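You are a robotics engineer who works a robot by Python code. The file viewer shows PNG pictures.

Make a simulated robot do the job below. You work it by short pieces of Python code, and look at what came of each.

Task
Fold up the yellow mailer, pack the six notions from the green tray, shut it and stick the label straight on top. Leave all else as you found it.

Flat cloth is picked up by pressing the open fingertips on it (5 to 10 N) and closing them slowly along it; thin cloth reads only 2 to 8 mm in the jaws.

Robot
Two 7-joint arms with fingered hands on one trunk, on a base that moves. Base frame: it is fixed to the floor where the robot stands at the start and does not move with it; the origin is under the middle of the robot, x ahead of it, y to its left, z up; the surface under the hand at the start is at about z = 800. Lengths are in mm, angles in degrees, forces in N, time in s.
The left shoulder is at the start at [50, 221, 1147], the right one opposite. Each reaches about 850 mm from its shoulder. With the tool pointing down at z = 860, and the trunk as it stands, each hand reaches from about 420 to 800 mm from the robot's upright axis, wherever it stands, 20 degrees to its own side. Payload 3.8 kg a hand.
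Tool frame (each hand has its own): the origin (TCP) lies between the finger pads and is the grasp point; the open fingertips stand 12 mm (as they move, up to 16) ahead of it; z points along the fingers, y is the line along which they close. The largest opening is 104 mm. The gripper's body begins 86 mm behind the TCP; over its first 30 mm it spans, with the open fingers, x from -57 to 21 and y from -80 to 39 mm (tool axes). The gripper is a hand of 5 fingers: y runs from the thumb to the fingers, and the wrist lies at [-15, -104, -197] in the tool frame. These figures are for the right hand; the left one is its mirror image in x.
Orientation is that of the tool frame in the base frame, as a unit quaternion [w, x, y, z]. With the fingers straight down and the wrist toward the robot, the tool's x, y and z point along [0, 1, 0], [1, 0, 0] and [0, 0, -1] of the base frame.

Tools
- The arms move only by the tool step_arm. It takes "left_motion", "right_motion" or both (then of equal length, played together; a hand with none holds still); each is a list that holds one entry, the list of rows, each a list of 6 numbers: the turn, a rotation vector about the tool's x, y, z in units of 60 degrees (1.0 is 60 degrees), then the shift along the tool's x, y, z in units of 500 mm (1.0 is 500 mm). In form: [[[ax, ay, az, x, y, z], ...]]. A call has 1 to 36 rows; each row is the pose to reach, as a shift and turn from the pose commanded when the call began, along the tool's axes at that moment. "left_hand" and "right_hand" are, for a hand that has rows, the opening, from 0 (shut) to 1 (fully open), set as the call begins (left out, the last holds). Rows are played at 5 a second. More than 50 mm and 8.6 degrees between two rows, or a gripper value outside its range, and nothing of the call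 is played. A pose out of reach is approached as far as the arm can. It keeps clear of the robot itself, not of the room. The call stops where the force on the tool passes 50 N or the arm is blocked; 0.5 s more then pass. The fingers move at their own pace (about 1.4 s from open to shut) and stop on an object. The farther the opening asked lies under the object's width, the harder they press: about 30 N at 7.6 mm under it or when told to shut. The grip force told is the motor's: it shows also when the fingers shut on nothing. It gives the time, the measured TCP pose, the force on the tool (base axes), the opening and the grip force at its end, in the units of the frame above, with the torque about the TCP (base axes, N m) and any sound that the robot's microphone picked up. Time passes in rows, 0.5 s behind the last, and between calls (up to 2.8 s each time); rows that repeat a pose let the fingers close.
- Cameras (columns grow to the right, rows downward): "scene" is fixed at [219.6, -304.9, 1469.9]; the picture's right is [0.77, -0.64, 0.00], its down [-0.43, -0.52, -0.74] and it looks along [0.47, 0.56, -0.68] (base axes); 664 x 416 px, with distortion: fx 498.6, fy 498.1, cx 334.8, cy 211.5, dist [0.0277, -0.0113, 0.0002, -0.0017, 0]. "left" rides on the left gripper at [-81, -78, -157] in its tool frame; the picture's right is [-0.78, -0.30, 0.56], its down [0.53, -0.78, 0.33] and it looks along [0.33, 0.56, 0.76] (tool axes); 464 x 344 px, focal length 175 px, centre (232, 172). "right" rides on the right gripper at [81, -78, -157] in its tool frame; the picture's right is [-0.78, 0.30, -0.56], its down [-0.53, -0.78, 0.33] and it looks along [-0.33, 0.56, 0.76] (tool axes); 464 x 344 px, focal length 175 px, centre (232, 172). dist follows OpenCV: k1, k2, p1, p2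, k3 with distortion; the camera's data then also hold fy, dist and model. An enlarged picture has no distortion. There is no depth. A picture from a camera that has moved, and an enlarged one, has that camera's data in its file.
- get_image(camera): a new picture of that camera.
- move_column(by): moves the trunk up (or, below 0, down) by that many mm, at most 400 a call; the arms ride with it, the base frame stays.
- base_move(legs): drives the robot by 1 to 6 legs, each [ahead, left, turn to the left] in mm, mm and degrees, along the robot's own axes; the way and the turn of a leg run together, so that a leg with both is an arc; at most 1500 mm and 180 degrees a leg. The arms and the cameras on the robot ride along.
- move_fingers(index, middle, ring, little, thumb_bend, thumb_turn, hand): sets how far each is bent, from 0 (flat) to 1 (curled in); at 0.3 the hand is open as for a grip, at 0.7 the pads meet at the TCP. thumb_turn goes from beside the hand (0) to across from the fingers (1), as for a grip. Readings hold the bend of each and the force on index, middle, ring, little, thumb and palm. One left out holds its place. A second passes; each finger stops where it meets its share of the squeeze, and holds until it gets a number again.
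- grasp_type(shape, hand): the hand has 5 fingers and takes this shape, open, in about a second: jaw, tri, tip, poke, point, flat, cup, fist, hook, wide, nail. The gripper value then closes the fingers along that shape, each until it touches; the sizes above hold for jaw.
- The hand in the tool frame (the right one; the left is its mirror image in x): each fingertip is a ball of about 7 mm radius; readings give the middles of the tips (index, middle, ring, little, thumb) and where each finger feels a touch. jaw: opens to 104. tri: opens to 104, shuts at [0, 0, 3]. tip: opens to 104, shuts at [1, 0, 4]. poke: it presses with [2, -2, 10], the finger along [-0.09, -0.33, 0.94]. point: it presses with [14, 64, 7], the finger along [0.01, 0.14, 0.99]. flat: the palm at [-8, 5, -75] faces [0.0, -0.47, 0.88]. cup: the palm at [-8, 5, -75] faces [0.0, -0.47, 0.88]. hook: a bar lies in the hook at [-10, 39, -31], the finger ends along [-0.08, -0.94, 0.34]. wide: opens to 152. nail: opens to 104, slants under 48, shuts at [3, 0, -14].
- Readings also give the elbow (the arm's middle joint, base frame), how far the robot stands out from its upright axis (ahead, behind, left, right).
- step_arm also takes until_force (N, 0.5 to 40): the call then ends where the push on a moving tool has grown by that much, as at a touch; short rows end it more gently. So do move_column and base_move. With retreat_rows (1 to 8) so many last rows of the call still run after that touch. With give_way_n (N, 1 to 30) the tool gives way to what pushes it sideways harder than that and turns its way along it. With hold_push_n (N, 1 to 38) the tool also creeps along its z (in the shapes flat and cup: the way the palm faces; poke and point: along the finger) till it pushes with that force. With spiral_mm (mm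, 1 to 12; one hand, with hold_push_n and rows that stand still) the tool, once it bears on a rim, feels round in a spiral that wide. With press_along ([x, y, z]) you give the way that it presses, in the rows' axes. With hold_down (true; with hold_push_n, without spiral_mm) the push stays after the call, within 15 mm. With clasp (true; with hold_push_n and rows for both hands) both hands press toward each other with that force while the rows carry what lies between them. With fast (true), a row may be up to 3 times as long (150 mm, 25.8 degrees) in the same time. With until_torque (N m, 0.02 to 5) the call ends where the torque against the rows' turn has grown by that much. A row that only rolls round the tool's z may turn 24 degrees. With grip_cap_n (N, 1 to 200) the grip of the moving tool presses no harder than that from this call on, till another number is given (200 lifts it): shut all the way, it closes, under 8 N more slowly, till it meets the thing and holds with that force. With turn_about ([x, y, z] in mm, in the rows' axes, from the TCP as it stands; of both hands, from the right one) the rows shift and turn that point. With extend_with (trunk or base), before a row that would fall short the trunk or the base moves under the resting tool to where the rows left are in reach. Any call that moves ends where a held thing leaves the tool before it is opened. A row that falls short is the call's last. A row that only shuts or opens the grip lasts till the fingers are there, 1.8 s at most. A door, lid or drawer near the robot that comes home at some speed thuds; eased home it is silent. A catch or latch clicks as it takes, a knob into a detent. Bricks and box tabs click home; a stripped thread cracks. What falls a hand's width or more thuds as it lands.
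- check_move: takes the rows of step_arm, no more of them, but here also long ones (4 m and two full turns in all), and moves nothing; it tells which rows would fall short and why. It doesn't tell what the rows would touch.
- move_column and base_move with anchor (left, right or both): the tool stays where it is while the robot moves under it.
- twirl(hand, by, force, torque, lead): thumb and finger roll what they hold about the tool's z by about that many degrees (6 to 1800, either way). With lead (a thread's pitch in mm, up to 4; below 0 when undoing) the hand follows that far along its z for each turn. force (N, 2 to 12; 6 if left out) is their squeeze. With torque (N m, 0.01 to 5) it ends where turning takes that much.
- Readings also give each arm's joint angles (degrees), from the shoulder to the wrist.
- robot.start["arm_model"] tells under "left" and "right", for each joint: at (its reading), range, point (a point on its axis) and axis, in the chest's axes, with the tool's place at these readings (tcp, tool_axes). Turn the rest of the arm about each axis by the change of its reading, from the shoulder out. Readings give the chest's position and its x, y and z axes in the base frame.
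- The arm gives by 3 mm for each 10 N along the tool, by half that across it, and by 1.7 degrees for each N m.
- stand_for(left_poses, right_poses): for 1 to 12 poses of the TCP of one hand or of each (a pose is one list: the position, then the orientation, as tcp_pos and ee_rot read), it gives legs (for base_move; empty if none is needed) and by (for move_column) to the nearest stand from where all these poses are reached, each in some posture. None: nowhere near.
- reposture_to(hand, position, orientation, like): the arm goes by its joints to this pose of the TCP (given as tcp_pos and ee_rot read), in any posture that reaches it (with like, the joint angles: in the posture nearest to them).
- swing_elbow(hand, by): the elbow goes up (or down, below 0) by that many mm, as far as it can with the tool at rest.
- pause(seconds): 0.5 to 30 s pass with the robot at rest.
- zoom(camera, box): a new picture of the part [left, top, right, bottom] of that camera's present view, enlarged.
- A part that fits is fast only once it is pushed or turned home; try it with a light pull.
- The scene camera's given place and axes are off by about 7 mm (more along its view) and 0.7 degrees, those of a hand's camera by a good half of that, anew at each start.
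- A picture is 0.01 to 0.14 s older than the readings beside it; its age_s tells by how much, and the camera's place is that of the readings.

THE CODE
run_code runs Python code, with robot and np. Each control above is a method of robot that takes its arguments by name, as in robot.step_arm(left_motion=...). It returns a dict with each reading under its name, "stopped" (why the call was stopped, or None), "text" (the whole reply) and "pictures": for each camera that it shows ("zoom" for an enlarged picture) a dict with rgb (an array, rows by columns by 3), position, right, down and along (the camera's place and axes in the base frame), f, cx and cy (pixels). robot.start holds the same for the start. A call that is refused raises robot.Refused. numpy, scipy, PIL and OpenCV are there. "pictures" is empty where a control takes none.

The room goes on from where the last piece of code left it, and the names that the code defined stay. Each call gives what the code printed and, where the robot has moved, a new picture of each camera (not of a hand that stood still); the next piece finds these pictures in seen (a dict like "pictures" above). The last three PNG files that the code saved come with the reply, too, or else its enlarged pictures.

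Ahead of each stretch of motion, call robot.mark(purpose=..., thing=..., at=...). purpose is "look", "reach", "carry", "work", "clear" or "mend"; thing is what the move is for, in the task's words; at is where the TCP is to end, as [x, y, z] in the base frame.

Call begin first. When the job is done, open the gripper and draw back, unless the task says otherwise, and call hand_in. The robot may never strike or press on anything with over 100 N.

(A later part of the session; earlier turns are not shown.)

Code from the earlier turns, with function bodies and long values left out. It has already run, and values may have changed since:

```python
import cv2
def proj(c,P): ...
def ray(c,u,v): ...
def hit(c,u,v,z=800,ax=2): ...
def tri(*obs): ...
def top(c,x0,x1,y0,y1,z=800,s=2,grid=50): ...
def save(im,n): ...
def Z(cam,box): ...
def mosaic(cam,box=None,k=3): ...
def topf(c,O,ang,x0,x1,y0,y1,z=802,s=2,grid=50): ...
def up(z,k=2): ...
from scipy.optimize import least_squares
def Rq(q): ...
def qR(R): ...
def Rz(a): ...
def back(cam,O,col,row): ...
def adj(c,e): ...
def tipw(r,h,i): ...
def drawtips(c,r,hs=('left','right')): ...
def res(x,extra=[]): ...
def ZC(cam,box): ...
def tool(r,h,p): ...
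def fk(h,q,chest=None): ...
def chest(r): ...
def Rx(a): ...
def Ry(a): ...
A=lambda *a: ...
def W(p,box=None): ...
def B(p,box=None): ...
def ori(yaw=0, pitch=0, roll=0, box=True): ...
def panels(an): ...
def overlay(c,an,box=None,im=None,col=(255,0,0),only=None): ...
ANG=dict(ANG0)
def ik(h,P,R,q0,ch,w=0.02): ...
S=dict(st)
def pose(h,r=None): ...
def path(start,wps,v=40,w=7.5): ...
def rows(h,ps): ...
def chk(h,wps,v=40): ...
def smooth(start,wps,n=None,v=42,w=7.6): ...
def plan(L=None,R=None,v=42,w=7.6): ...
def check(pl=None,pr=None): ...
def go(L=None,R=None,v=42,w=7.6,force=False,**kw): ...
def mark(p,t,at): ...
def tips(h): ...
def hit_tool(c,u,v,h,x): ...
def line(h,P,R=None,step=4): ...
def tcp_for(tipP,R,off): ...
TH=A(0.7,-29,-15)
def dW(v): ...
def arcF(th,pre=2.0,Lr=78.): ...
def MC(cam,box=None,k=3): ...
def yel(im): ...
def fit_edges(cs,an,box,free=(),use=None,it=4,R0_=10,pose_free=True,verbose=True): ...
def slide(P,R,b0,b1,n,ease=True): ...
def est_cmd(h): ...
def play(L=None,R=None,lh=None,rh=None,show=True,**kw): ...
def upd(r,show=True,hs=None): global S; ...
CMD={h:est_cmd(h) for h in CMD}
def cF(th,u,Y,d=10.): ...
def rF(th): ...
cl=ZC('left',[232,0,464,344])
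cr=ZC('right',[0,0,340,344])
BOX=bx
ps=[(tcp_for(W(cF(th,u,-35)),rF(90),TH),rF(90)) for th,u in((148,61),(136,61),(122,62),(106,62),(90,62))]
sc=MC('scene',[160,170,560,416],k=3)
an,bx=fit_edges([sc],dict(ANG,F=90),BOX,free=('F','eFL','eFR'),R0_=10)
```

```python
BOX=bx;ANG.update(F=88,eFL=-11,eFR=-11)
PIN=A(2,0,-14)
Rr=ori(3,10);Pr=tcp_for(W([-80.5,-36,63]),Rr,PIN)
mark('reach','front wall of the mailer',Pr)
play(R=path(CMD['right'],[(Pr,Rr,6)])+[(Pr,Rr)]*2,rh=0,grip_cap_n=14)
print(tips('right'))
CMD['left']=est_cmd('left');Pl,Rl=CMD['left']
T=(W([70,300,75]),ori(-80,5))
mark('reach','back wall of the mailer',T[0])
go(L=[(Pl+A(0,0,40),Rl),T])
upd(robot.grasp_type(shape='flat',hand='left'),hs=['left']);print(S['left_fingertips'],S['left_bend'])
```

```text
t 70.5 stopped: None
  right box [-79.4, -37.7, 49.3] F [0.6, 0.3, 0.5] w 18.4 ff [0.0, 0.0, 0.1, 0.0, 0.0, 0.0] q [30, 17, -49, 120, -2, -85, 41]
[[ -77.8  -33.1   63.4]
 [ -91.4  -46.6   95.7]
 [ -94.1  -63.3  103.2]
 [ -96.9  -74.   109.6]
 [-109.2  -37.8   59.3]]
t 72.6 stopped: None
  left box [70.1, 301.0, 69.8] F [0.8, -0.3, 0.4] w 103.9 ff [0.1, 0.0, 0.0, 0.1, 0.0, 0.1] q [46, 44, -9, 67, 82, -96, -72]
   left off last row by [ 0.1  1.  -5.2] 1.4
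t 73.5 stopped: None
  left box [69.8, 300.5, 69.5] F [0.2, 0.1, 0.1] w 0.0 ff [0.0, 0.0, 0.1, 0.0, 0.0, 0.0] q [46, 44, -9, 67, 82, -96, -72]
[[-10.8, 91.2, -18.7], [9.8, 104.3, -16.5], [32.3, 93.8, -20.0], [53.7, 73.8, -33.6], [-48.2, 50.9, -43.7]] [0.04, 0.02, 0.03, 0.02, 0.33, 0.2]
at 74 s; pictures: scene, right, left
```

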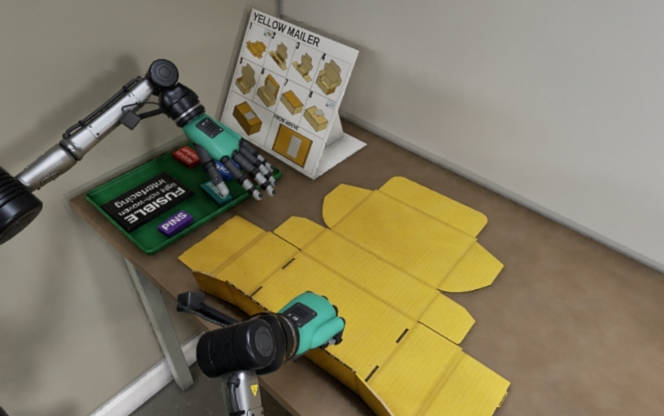

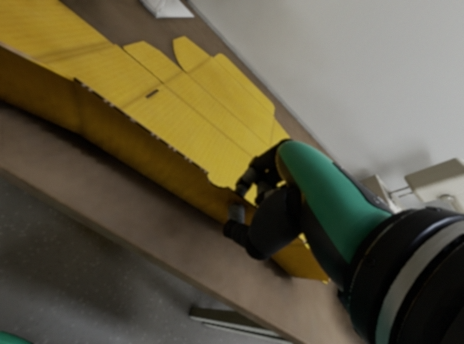

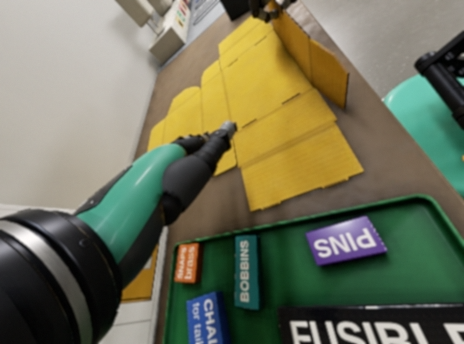

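```python
print(tips('right'),S['right_gripper_width'],S['right_finger forces'],S['right_ft_force'],S['right_fingertips'],S['right_grasp_force'])
sc=MC('scene',[160,170,560,416],k=3)
an,bx=fit_edges([sc],dict(ANG,F=84),BOX,free=('F','eFL','eFR'),R0_=10)
save(overlay(sc,an,bx),'a.png')
b=ZC('right',[200,150,290,260]);save(up(b),'b.png')
b=ZC('left',[220,0,330,80]);save(up(b),'c.png')
TRAY_L1=MC('left',[140,170,464,344],k=3)
```

```text
[[-77.4 -32.5  62.3]
 [-86.  -47.5 107. ]
 [-89.1 -63.8 112.7]
 [-89.7 -75.6 117.3]
 [-90.9 -36.3  61.7]] 0.0 [14.7, 0.0, 0.0, 0.1, 14.7, 0.1] [-0.3, -1.1, 3.9] [[5.8, 0.6, -13.3], [-8.9, -1.0, -58.9], [-25.0, -4.0, -65.2], [-36.7, -4.5, -69.9], [2.8, -13.0, -15.1]] 14.3
box [531.5   71.61  10.61] {'F': np.float64(80.7), 'eFL': np.float64(-11.5), 'eFR': np.float64(528.9)} n 283 med 0.41
at 74 s; pictures: a.png, b.png, c.png
```

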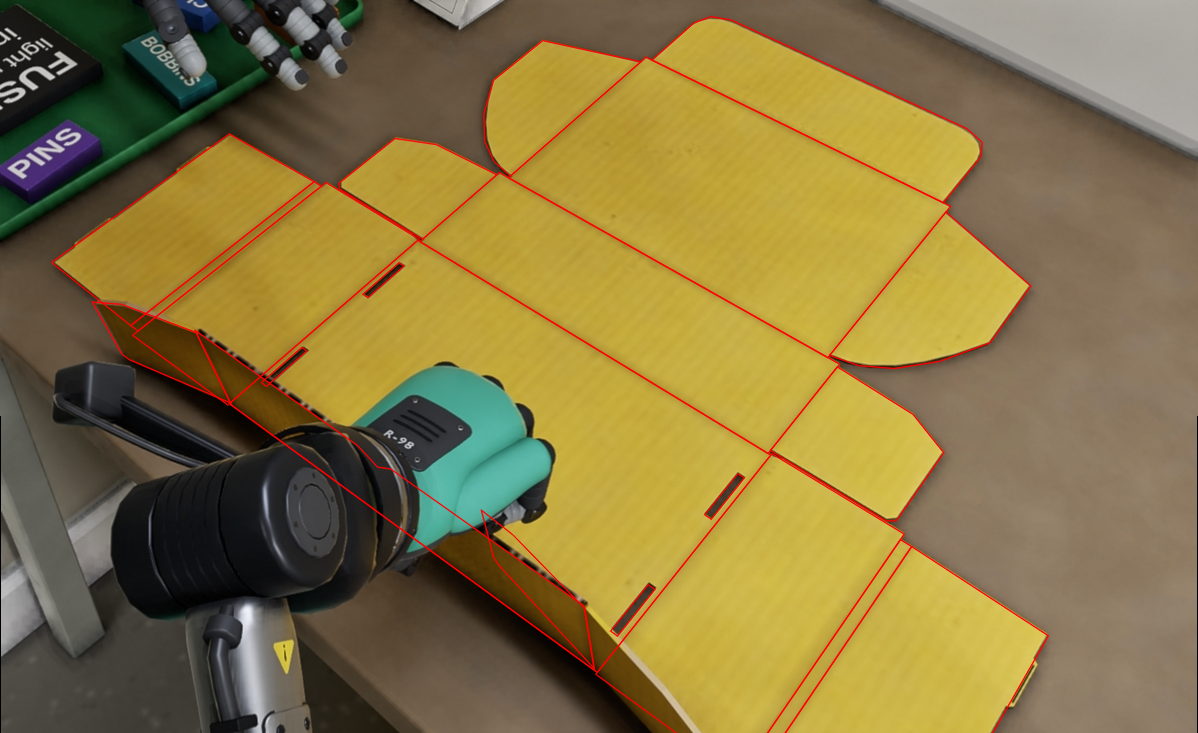

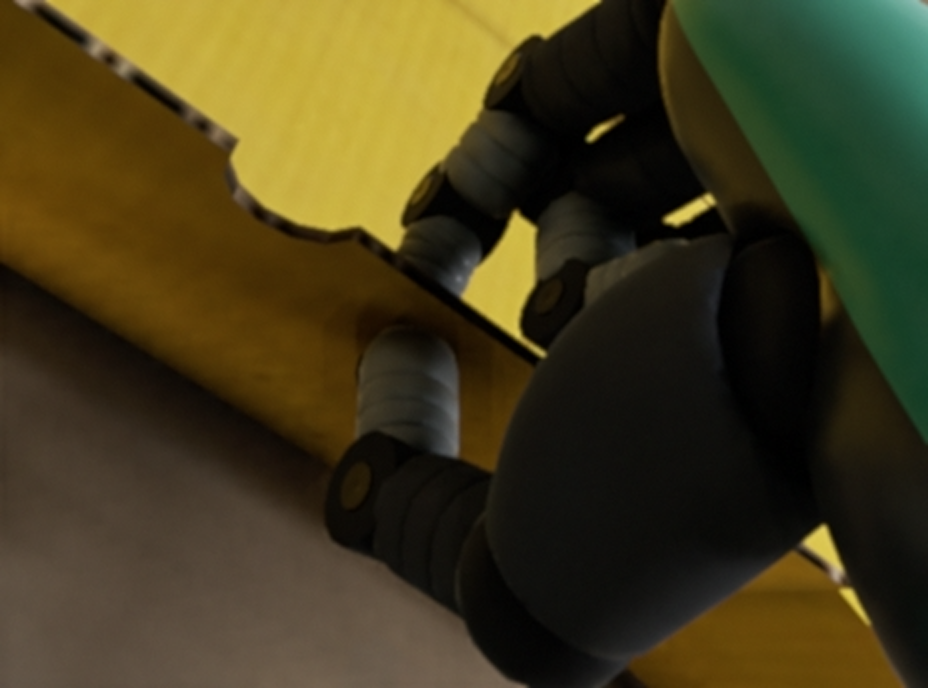

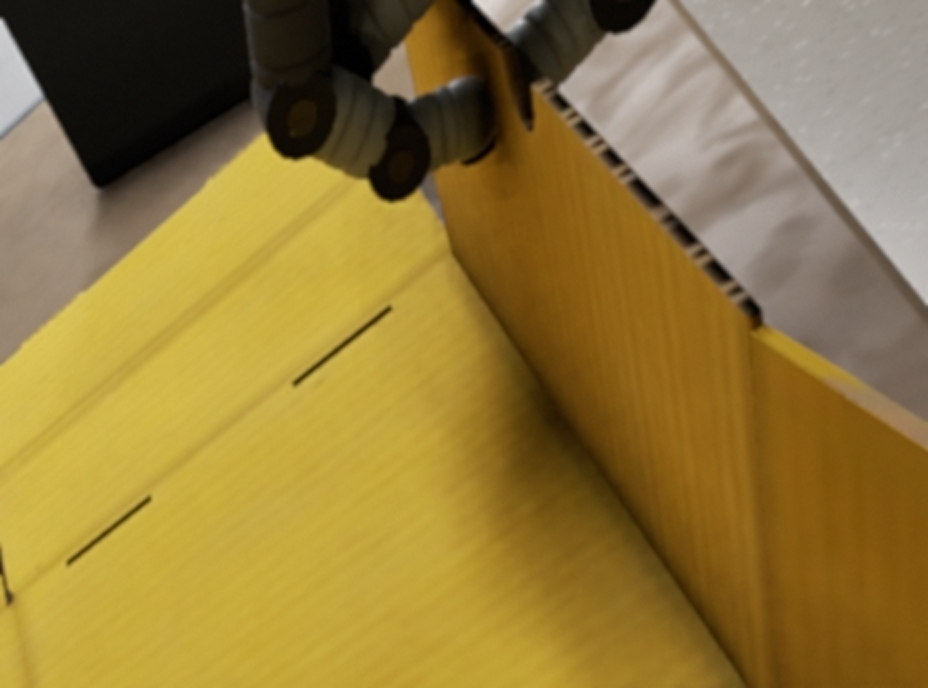

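```python
BOX=bx;ANG.update(F=81)
CMD['right']=est_cmd('right');CMD['left']=pose('left')
Pr,Rr=CMD['right'];pin=Pr+Rr@A(3,-6,-14);print(pin,B(pin))
BT={'p':A(468,70,801.7),'a':9.0}
IF=A(-10.8,91.2,-18.7)
def oriT(yaw,pitch=0,roll=0): return ori(yaw+BT['a'],pitch,roll,box=False)
Rr2=Rz(-1.5)@Rr@Rx(10);pin2=A(420,22,985)
print(np.round(Rr2,2))
Rl=oriT(-62,18);pre=tcp_for(W([180,212,11],BT),Rl,IF);ins=tcp_for(W([210,150,10],BT),Rl,IF)
print(check(smooth(CMD['left'],[(pre+A(0,0,70),Rl),(pre,Rl),(ins,Rl)])))
for p in(pre,ins):
    q,e=ik('left',p,Rl,np.array(S['left_joint angles']),chest(S));print(np.round(q),round(e,1),np.round(fk('left',q,chest(S))[2][[3,4,5,6]]).tolist(),[np.round(B(p+Rl@A(*t),BT)).tolist() for t in S['left_fingertips']])
```

```text
[449.53174645  20.47087088 862.3762734 ] [-89.9858688  -35.16834909  60.6762734 ]
[[-0.21  0.98 -0.  ]
 [ 0.98  0.21 -0.  ]
 [-0.   -0.   -1.  ]]
every row is in reach
[ 35.  36.   0.  57.  85. -75. -80.] 0.0 [[184.0, 394.0, 951.0], [277.0, 443.0, 925.0], [488.0, 516.0, 922.0], [515.0, 480.0, 890.0]] [[180.0, 212.0, 11.0], [204.0, 210.0, 13.0], [219.0, 230.0, 13.0], [227.0, 261.0, 20.0], [125.0, 235.0, 22.0]]
[ 41.  31.  -5.  54.  81. -71. -77.] 0.0 [[212.0, 368.0, 952.0], [311.0, 407.0, 924.0], [527.0, 459.0, 921.0], [554.0, 423.0, 889.0]] [[210.0, 150.0, 10.0], [234.0, 148.0, 12.0], [249.0, 168.0, 12.0], [257.0, 199.0, 19.0], [155.0, 173.0, 21.0]]
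at 74 s; pictures: scene
```

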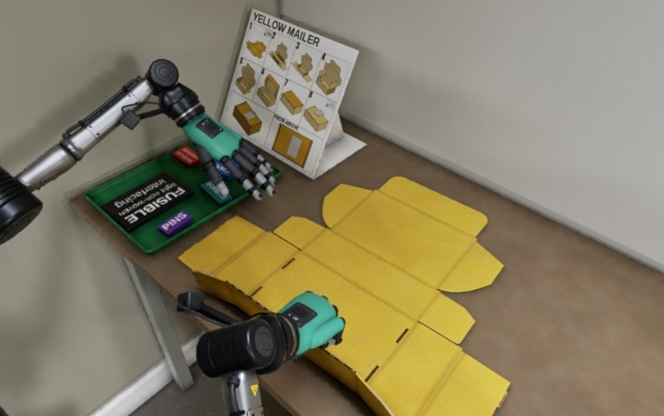

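```python
PINo=A(3,-6,-14)
pre=tcp_for(W([190,218,11],BT),Rl,IF)
mark('carry','yellow mailer',tcp_for(pin2,Rr2,PINo))
go(L=[(pre+A(0,0,60),Rl)],R=[(tcp_for(pin+A(-4,0,30),Rr,PINo),Rr),(tcp_for(pin2,Rr2,PINo),Rr2)],v=18)
def Wt(p,box):
    R=Rz(box['a'])@Ry(box.get('pitch',0))@Rx(box.get('roll',0));return np.array(p,float)@R.T+box['p']
def overlay(c,an,box=None,im=None,col=(255,0,0),only=None):
    im=c['rgb'].copy() if im is None else im;box=box or BOX
    for n,P in panels(an).items():
        if only and n not in only: continue
        uv=proj(c,Wt(P,box))
        if np.all(np.isfinite(uv)) and np.abs(uv).max()<2e4: cv2.polylines(im,[(uv*16).astype(np.int32)],True,col,1,cv2.LINE_AA,4)
    return im
sc=MC('scene',[130,110,560,416],k=3);save(sc['rgb'],'a.png')
cl=MC('left',[100,40,400,300],k=3);save(cl['rgb'],'b.png')
```

```text
t 76.4 stopped: None
  left box [109.2, 299.7, 22.4] F [-0.1, -0.4, -0.2] w 0.0 ff [0.0, 0.0, 0.1, 0.0, 0.0, 0.0] q [38, 39, 0, 61, 85, -78, -74]
  right box [-115.0, -30.4, 170.9] F [-0.1, -0.4, -1.3] w 0.0 ff [12.3, 0.0, 0.0, 0.0, 12.1, 0.0] q [54, 12, -49, 124, 22, -114, 50]
   left off last row by [ 2.2 -0.3 -2.6] 0.6
   right off last row by [-2.3  0.8  1.6] 0.5
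at 76 s; pictures: scene, right, left, a.png, b.png
```

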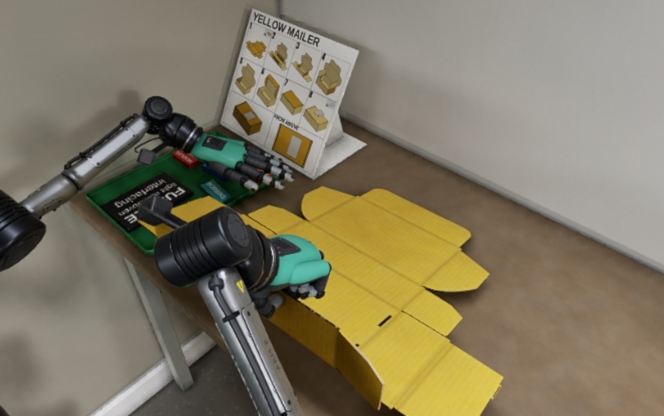

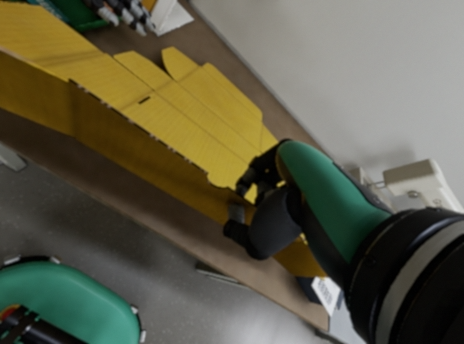

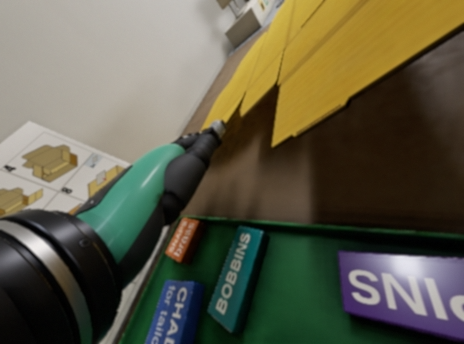

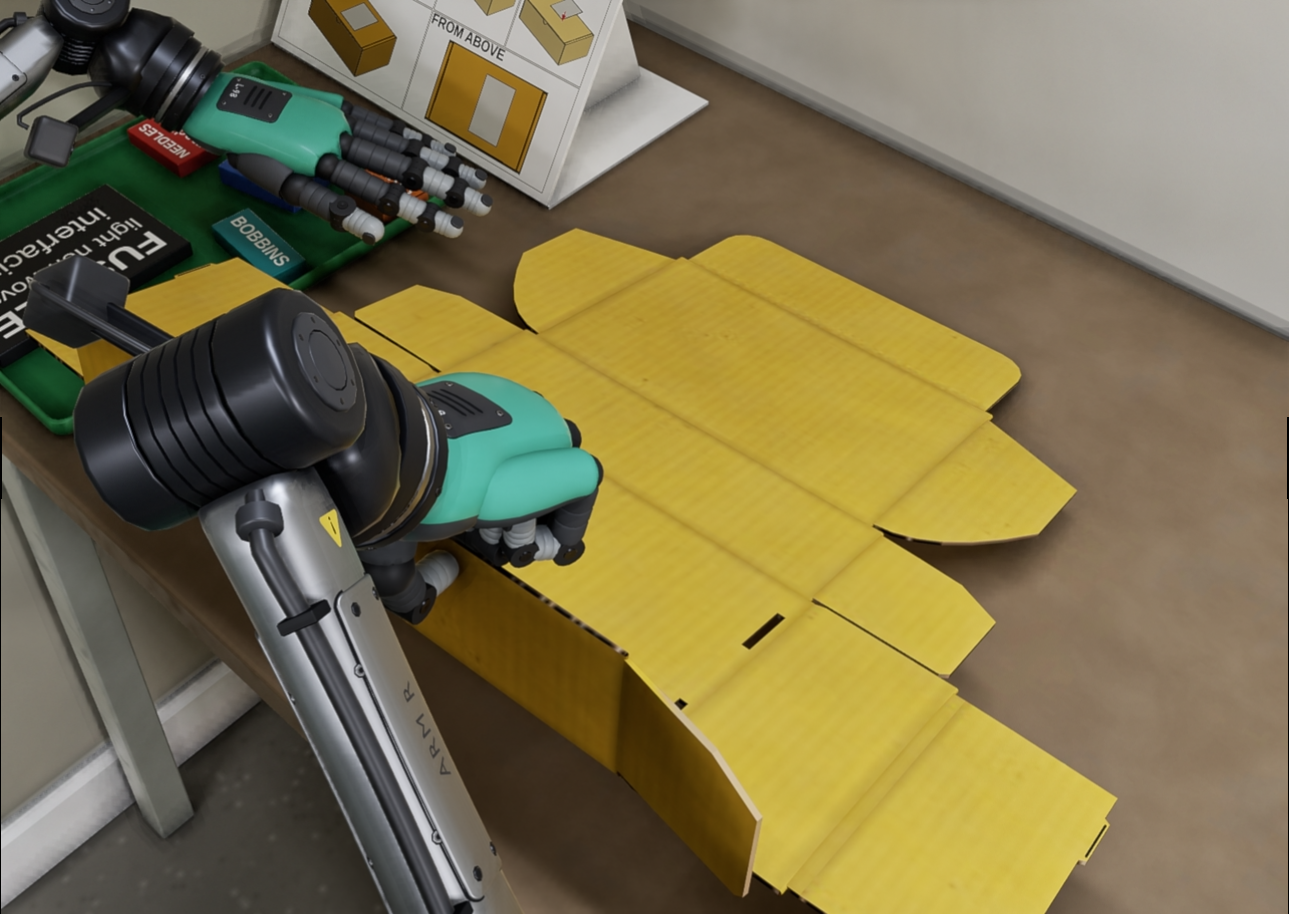

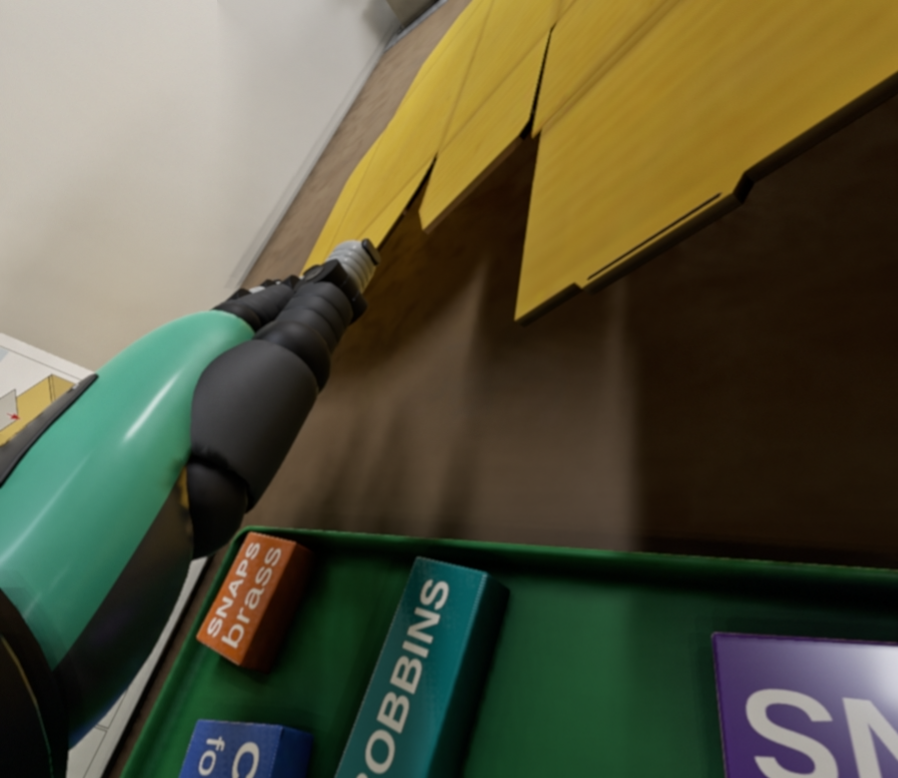

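```python
def fit_pts(obs,an,box,free=(),tilt=False,pose_free=True,extra=None,pw=0.02):
    def un(v):
        a=dict(an);a.update(zip(free,v[6:]));return a,{'p':v[:3].copy(),'a':v[3],'pitch':v[4],'roll':v[5]}
    v0=np.r_[box['p'],box['a'],box.get('pitch',0),box.get('roll',0),[an[f] for f in free]]
    w=np.r_[[0.01 if pose_free else 100]*2,0.01 if tilt else 100,0.01 if pose_free else 100,[0.01 if tilt else 100]*2,[pw]*len(free)]
    def f(v):
        a,b=un(v);P=panels(a);r=[]
        for c,n,i,u,vv in obs:
            p=Wt(P[n][i],b);r+=list((proj(c,p)-[u,vv])*((p-c['position'])@c['along'])/c['f'])
        if extra: r+=list(extra(P,b))
        return np.r_[r,(v-v0)*w]
    s=least_squares(f,v0,loss='soft_l1');a,b=un(s.x)
    print(np.round(s.x[:6],1),{k:round(float(a[k]),1) for k in free},'res',np.round(np.linalg.norm(s.fun[:2*len(obs)].reshape(-1,2),axis=1),1))
    return a,b
ob=[(sc,*t) for t in[('wL',5,577,230),('wL',4,524,252),('wR',5,1076,490),('wR',4,1037,535),('L',1,683,258),('L',2,991,416),('eBL',3,417,286),('eBL',4,462,295),('eBL',2,357,311),('eBR',3,996,622),('eBR',4,963,586),('sR',1,957,691),('iR',1,1116,798),('iL',1,237,258),('F',5,626,657)]]+[(cl,'iL',1,517,320),(cl,'eBL',3,425,230),(cl,'sL',1,534,135)]
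an,bx=fit_pts(ob,ANG,dict(BT,p=A(480,70,900),pitch=14),free=('F','Bk','L','sL','sR'),tilt=True)
P=panels(an)
for n in('wL','eBL','Fl','iL'): print(n,np.round([B(p,BT) for p in Wt(P[n],bx)]).tolist())
save(overlay(sc,an,bx),'a.png')
```

```text
[480.6  69.2 903.2   9.9  14.1  -0.3] {'F': 83.8, 'Bk': -1.5, 'L': 0.2, 'sL': 0.4, 'sR': 0.2} res [0.5 0.6 3.2 2.5 0.5 2.8 2.  2.  3.6 1.  0.3 0.9 2.2 3.4 0.  2.6 2.1 1.1]
wL [[165.0, 118.0, 60.0], [169.0, 135.0, 59.0], [179.0, 153.0, 56.0], [199.0, 171.0, 50.0], [229.0, 188.0, 42.0], [283.0, 189.0, 27.0], [308.0, 121.0, 21.0]]
eBL [[90.0, 125.0, 81.0], [89.0, 196.0, 80.0], [92.0, 200.0, 79.0], [144.0, 201.0, 65.0], [157.0, 176.0, 62.0], [161.0, 126.0, 61.0]]
Fl [[314.0, 116.0, 19.0], [367.0, 116.0, 5.0], [380.0, 111.0, 1.0], [386.0, 97.0, -0.0], [389.0, -91.0, 1.0], [384.0, -105.0, 2.0], [371.0, -111.0, 6.0], [318.0, -111.0, 20.0]]
iL [[83.0, 213.0, 82.0], [79.0, 289.0, 83.0], [-64.0, 287.0, 119.0], [-66.0, 211.0, 120.0]]
at 76 s; pictures: a.png
```

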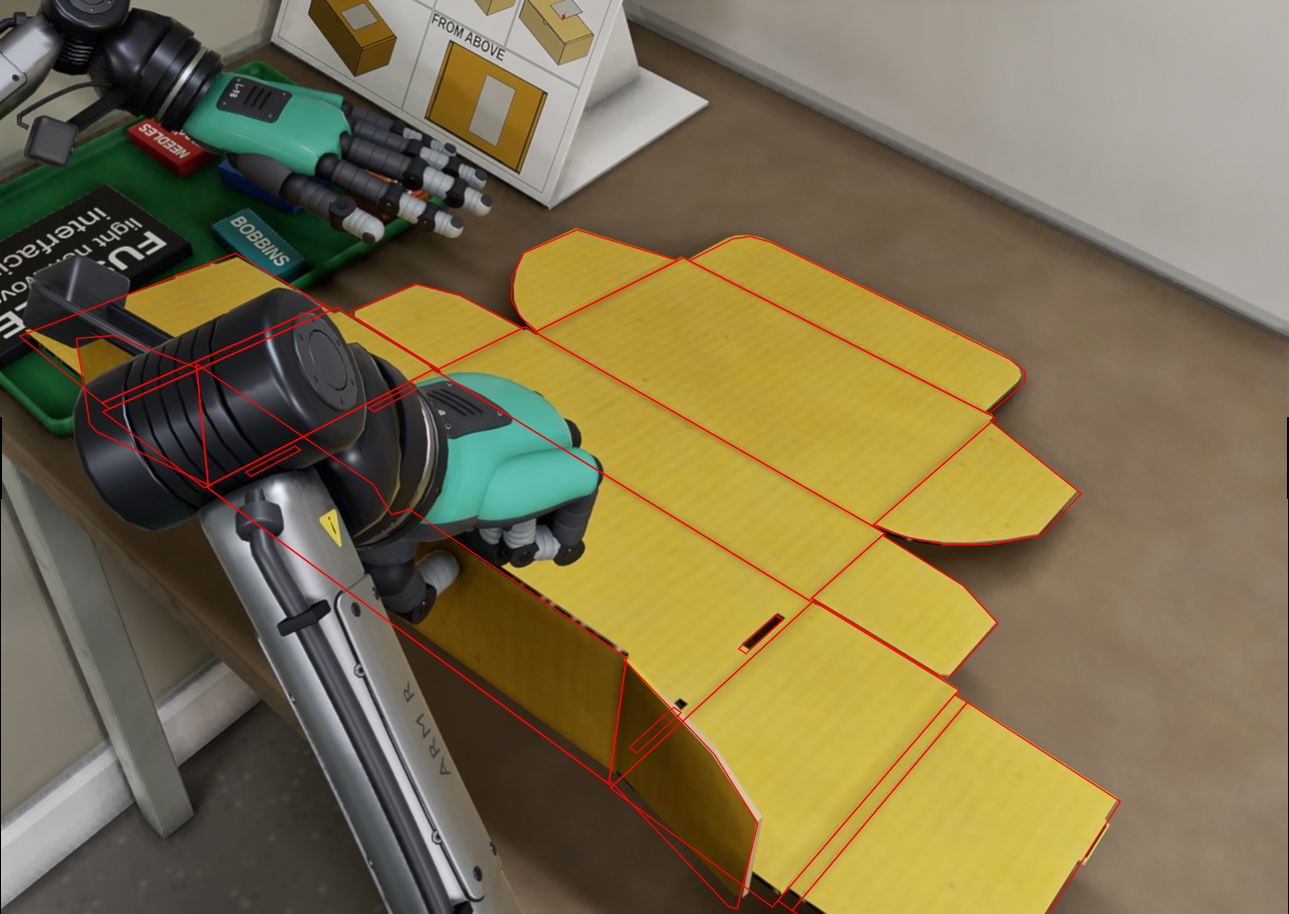

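```python
BOX=dict(BT)
ins=tcp_for(W([220,146,12]),Rl,IF)
mark('reach','lid of the mailer',ins)
go(L=[(tcp_for(W([190,218,14]),Rl,IF),Rl),(ins,Rl)],v=26)
Rr3=ori(2,8);pin3=W([-90,-35,66])
mark('carry','yellow mailer',tcp_for(pin3,Rr3,PINo))
go(R=[(tcp_for(W([-72,-35,115]),ori(2,4),PINo),ori(2,4)),(tcp_for(pin3,Rr3,PINo),Rr3)],v=24,show='both')
print(tips('left'))
sc=MC('scene',[130,110,560,416],k=3);save(overlay(sc,dict(ANG,Bk=6)),'a.png')
```

```text
t 78.1 stopped: None
  left box [188.9, 221.7, -31.9] F [0.3, -0.0, 0.3] w 0.0 ff [0.0, 0.3, 0.1, 0.0, 0.0, 0.1] q [44, 30, -5, 51, 80, -71, -78]
   left off last row by [-2.6 -0.9  2.1] 0.4
t 79.8 stopped: None
  left box [188.5, 222.1, -32.0] F [-0.1, -0.4, -0.7] w 0.0 ff [0.1, 0.7, 0.1, 0.0, 0.0, 0.0] q [43, 30, -5, 52, 80, -71, -78]
  right box [-83.1, -39.6, 52.9] F [1.0, 0.4, 1.1] w 0.0 ff [13.4, 0.0, 0.0, 0.0, 12.9, 0.1] q [39, 26, -64, 131, 1, -95, 59]
   right off last row by [-1.2 -1.9 -0.4] 0.4
[[216.7 142.7  16.6]
 [242.3 143.   18.6]
 [257.6 160.8  21.2]
 [263.9 194.3  23.2]
 [171.3 168.4  30.7]]
at 80 s; pictures: scene, right, left, a.png
```

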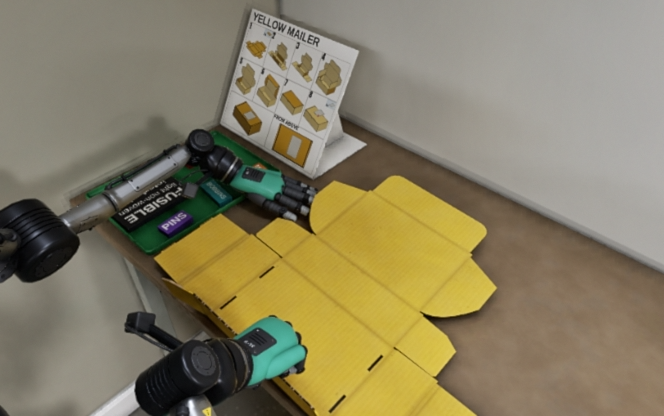

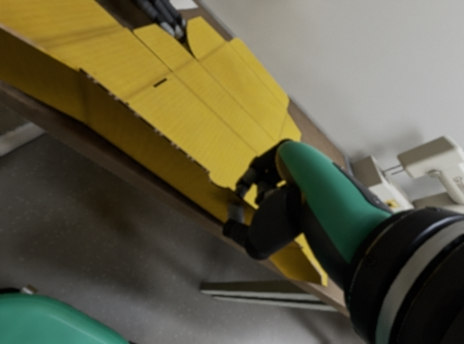

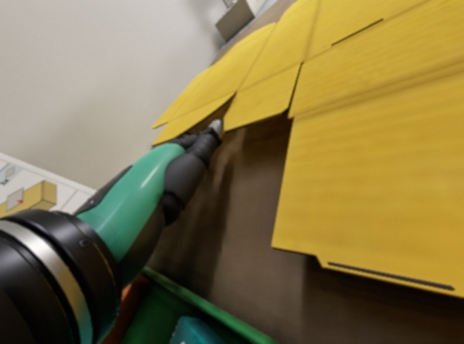

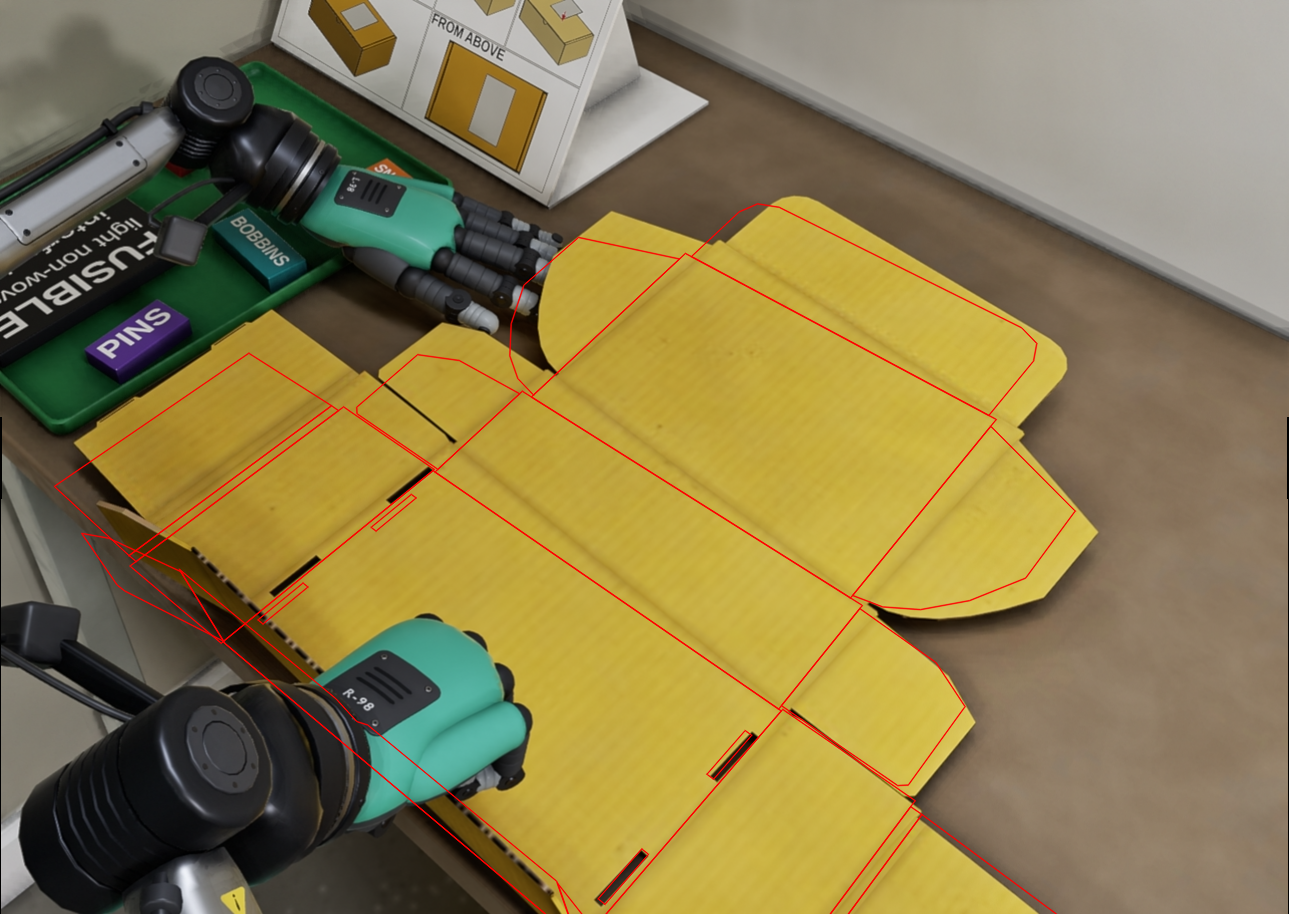

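```python
cl=MC('left',[100,40,400,300],k=3)
ob=[(sc,*t) for t in[('wL',5,611,212),('wR',5,1097,532),('wR',4,1044,597),('L',1,724,241),('L',2,1024,434),('eBL',3,444,323),('eBL',2,379,371),('eBR',3,974,722),('eBR',4,937,663),('sR',1,916,796),('iL',1,272,310),('iL',2,75,443),('sL',1,365,371),('Bk',1,553,370)]]
an,bx=fit_pts(ob,ANG,dict(BT,p=A(475,60,810)),free=('Bk',),tilt=True,extra=lambda P,b:[(Wt(P['iR'][1],b)[2]-802)/2])
P=panels(an)
for n in('wL','base','iL','iR'): print(n,np.round([B(p,BT) for p in Wt(P[n],bx)]).tolist())
save(overlay(sc,an,bx),'a.png');save(overlay(cl,an,bx),'b.png')
print([np.round(B(tipw(S,'left',i),bx)).tolist() for i in range(5)])
```

```text
[473.1  70.4 810.1   5.5  -3.7   2.6] {'Bk': 1.0} res [3.6 0.5 0.9 2.6 0.7 0.5 0.4 0.7 7.7 7.8 1.1 0.2 0.6 4.3]
wL [[172.0, 108.0, 26.0], [177.0, 125.0, 27.0], [189.0, 141.0, 28.0], [211.0, 158.0, 31.0], [242.0, 173.0, 34.0], [298.0, 169.0, 39.0], [319.0, 99.0, 38.0]]
base [[92.0, 122.0, 19.0], [77.0, -133.0, 8.0], [-82.0, -123.0, -3.0], [-67.0, 132.0, 9.0]]
iL [[94.0, 209.0, 23.0], [96.0, 285.0, 27.0], [-52.0, 294.0, 17.0], [-59.0, 219.0, 13.0]]
iR [[69.0, -219.0, 4.0], [62.0, -295.0, -0.0], [-85.0, -286.0, -10.0], [-84.0, -210.0, -6.0]]
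[[202.0, 156.0, 8.0], [228.0, 158.0, 10.0], [242.0, 176.0, 13.0], [246.0, 210.0, 15.0], [156.0, 179.0, 22.0]]
at 80 s; pictures: a.png, b.png
```

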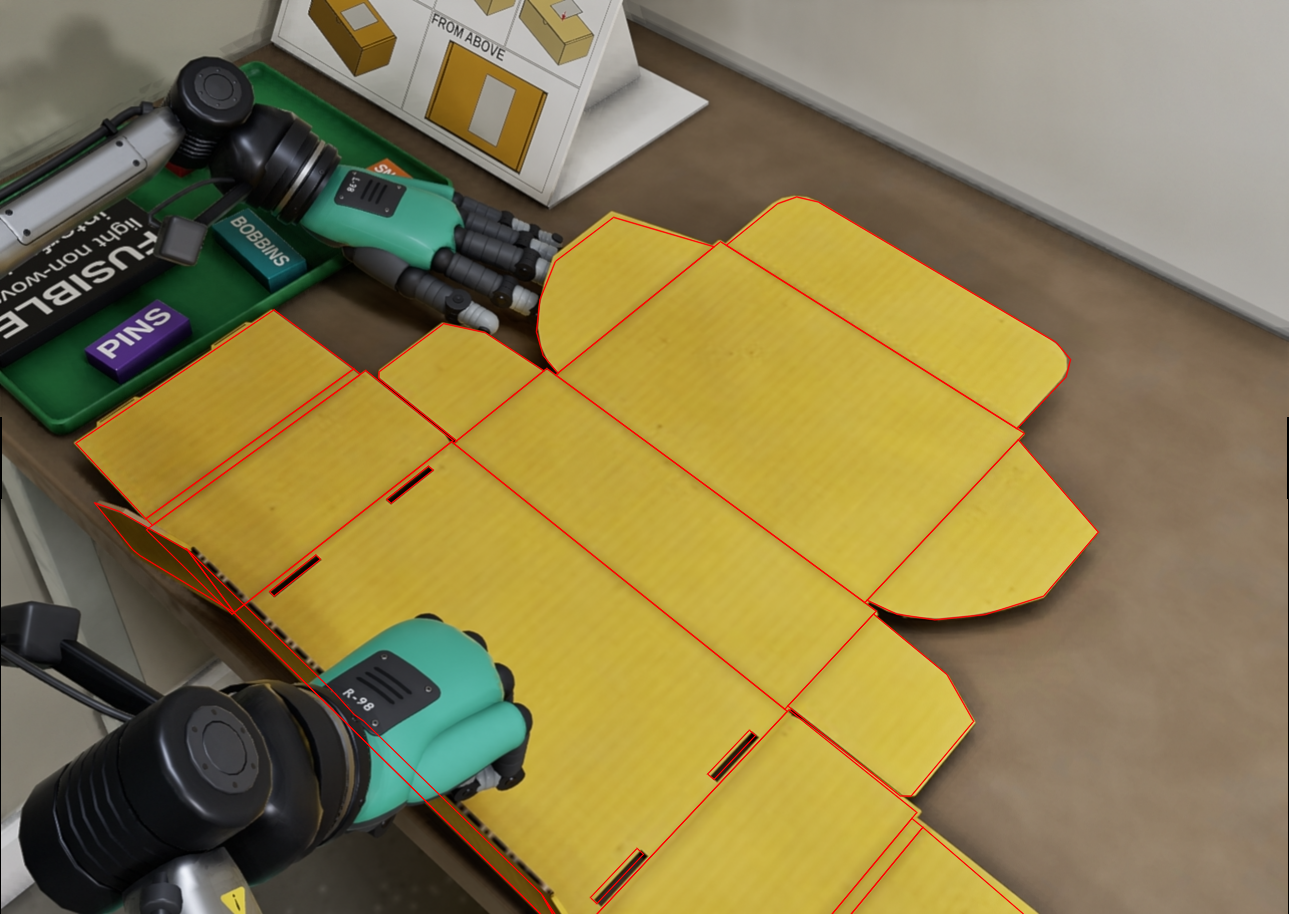

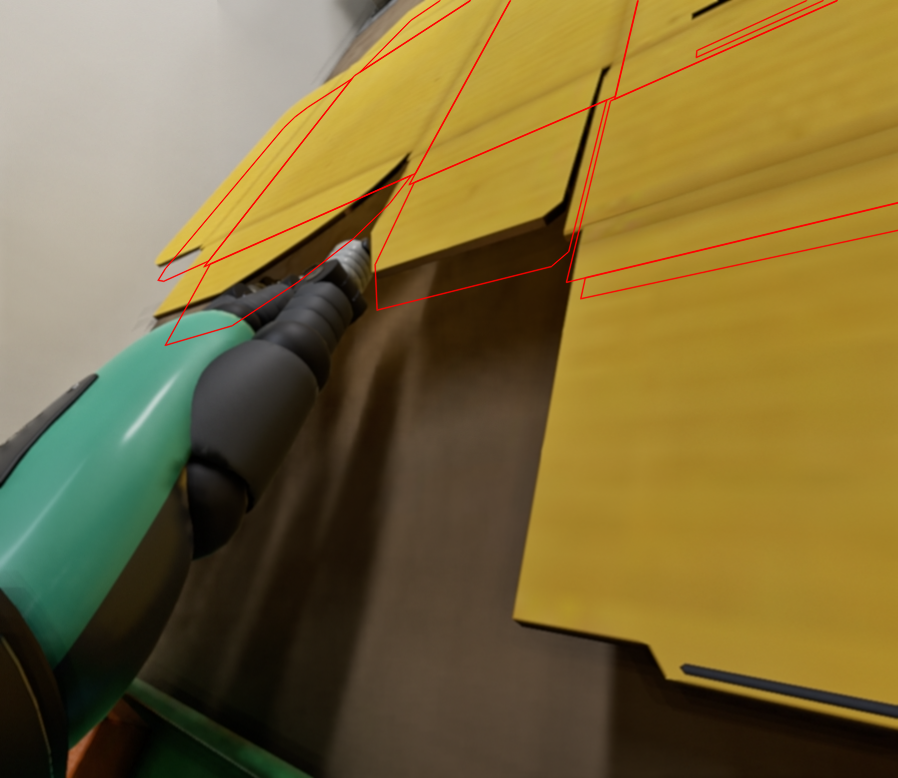

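```python
BOX={'p':A(473,70.4,801.7),'a':5.5}
mark('clear','front wall of the mailer',CMD['right'][0])
upd(robot.grasp_type(shape='jaw',hand='right'),hs=['right'])
CMD['right']=pose('right');Pr,Rr=CMD['right']
HR=(W([8,-112,40]),ori(62,-2.5))
mark('reach','yellow mailer',HR[0])
go(R=[(Pr+A(0,0,50),Rr),(W([-25,-85,108]),ori(38,2)),(HR[0]+A(0,0,30),HR[1]),HR],rh=1,grip_cap_n=200,show='both')
sc=MC('scene',[130,110,560,416],k=3);save(overlay(sc,an,bx),'a.png');print(tips('right'))
```

```text
t 80.7 stopped: None
  right box [-85.4, -44.7, 52.7] F [1.0, 0.4, 0.5] w 95.4 ff [0.1, 0.1, 0.0, 0.0, 0.0, 0.0] q [39, 26, -64, 131, 1, -95, 59]
t 83.4 stopped: None
  left box [169.6, 233.0, -31.7] F [-0.3, -0.9, 0.3] w 0.0 ff [0.0, 0.0, 0.0, 0.0, 0.1, 0.0] q [43, 30, -5, 52, 80, -71, -77]
  right box [9.6, -109.4, 43.6] F [-0.7, -0.1, 0.0] w 102.7 ff [0.0, 0.1, 0.0, 0.1, 0.0, 0.0] q [51, 32, -48, 101, 64, -74, -19]
   right off last row by [1.6 2.6 3.6] 0.4
[[  29.6  -59.2   36.7]
 [  46.8  -62.8   36.5]
 [  60.8  -69.6   41.3]
 [  74.3  -78.3   60.7]
 [ -18.1 -162.7   44.5]]
at 83 s; pictures: scene, right, a.png
```

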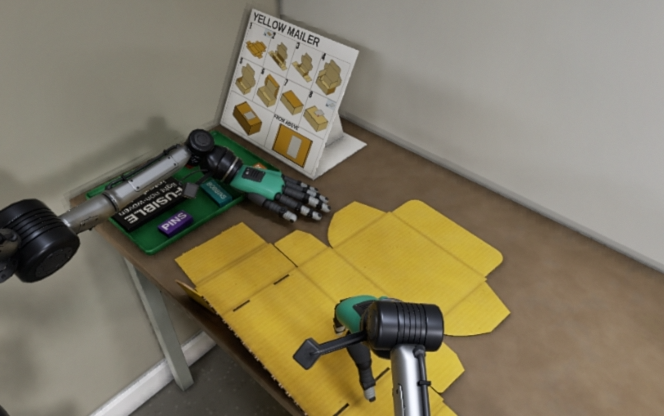

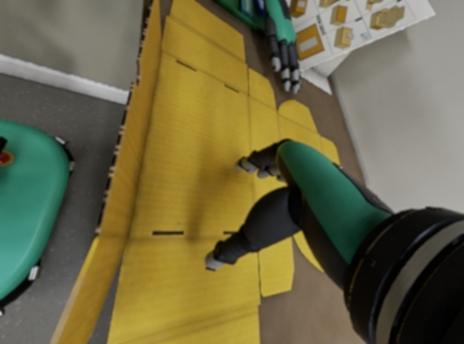

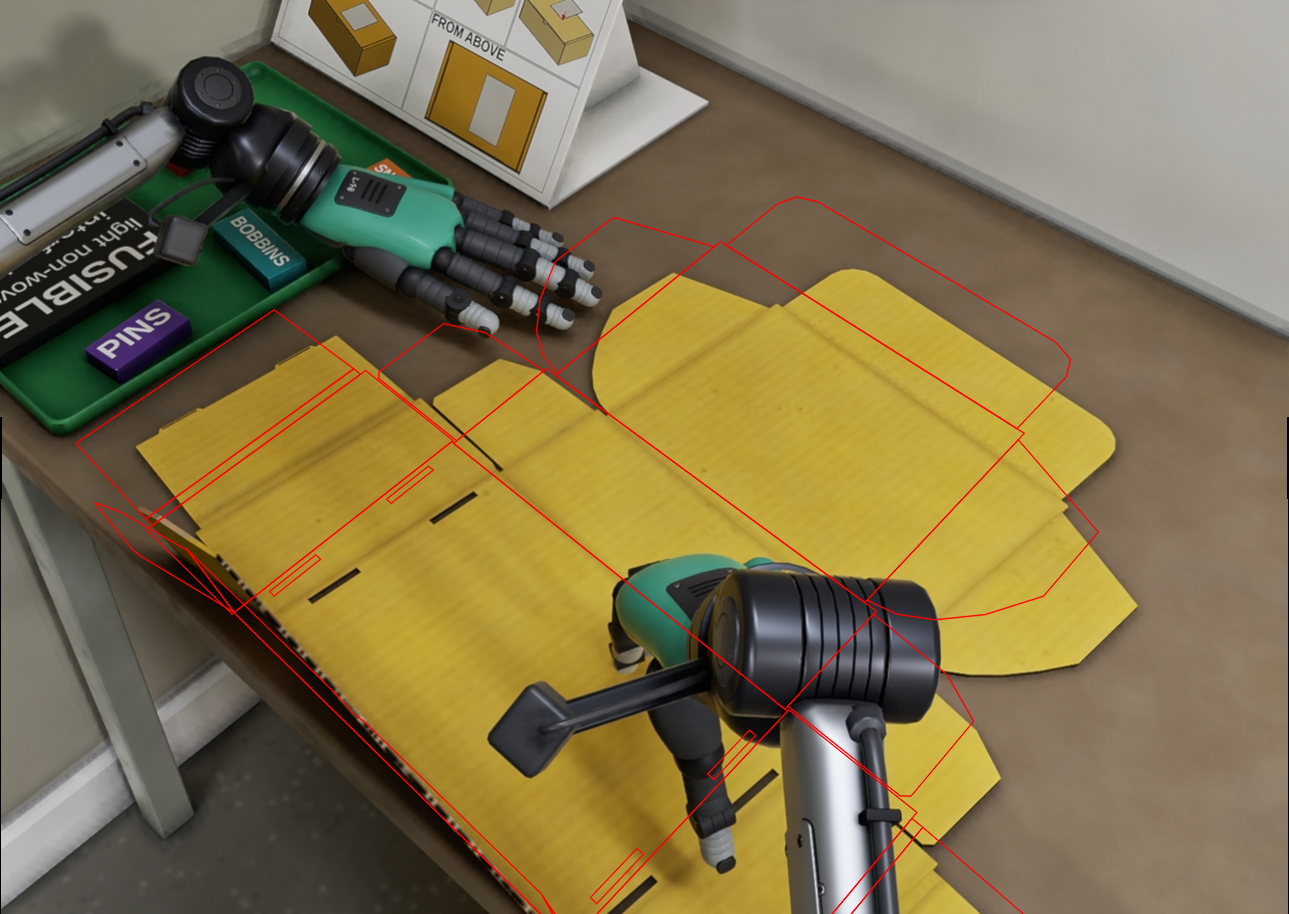

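```python
ob=[(sc,*t) for t in[('wL',5,674,273),('wR',5,1137,606),('wR',4,1079,664),('L',1,779,305),('L',2,1069,508),('eBL',3,500,360),('eBR',3,1000,778),('iL',1,335,336),('iL',2,136,446),('sL',1,424,398)]]
an,bx=fit_pts(ob,dict(ANG,Bk=0),BOX)
cr=MC('right',[0,0,340,344],k=2)
an,bx=fit_edges([sc,cr],an,bx,free=('F',),R0_=5)
BOX=bx;ANG.update(F=an['F'])
save(overlay(sc,an,bx),'a.png');save(overlay(cr,an,bx),'b.png')
def over(p): w=W(p);return round((391.5-0.118*w[1]-w[0])*0.993,1)
print([ (Y,over([-80,Y,0])) for Y in(290,200,128,0,-128,-200,-290)],np.round(W([74,-291,0])),np.round(W([-74,-291,0])))
print(tips('left'),tips('right'))
```

```text
[478.4  54.5 801.7   0.8   0.   -0. ] {} res [0.  1.9 0.9 1.7 1.2 0.7 1.8 1.1 2.  3.1]
box [480.93  54.96   0.81] {'F': np.float64(78.8)} n 169 med 0.4
[(290, np.float64(-45.6)), (200, np.float64(-36.3)), (128, np.float64(-28.9)), (0, np.float64(-15.7)), (-128, np.float64(-2.5)), (-200, np.float64(4.9)), (-290, np.float64(14.2))] [ 559. -235.  802.] [ 411. -237.  802.]
[[181.9 188.3  16.6]
 [206.8 191.4  20.4]
 [219.4 210.8  21.6]
 [222.2 245.5  22.8]
 [132.9 206.2  31.1]] [[  26.6  -41.1   36.7]
 [  44.1  -43.2   36.5]
 [  58.6  -48.9   41.3]
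 [  72.8  -56.4   60.7]
 [ -12.4 -148.1   44.5]]
at 83 s; pictures: a.png, b.png
```

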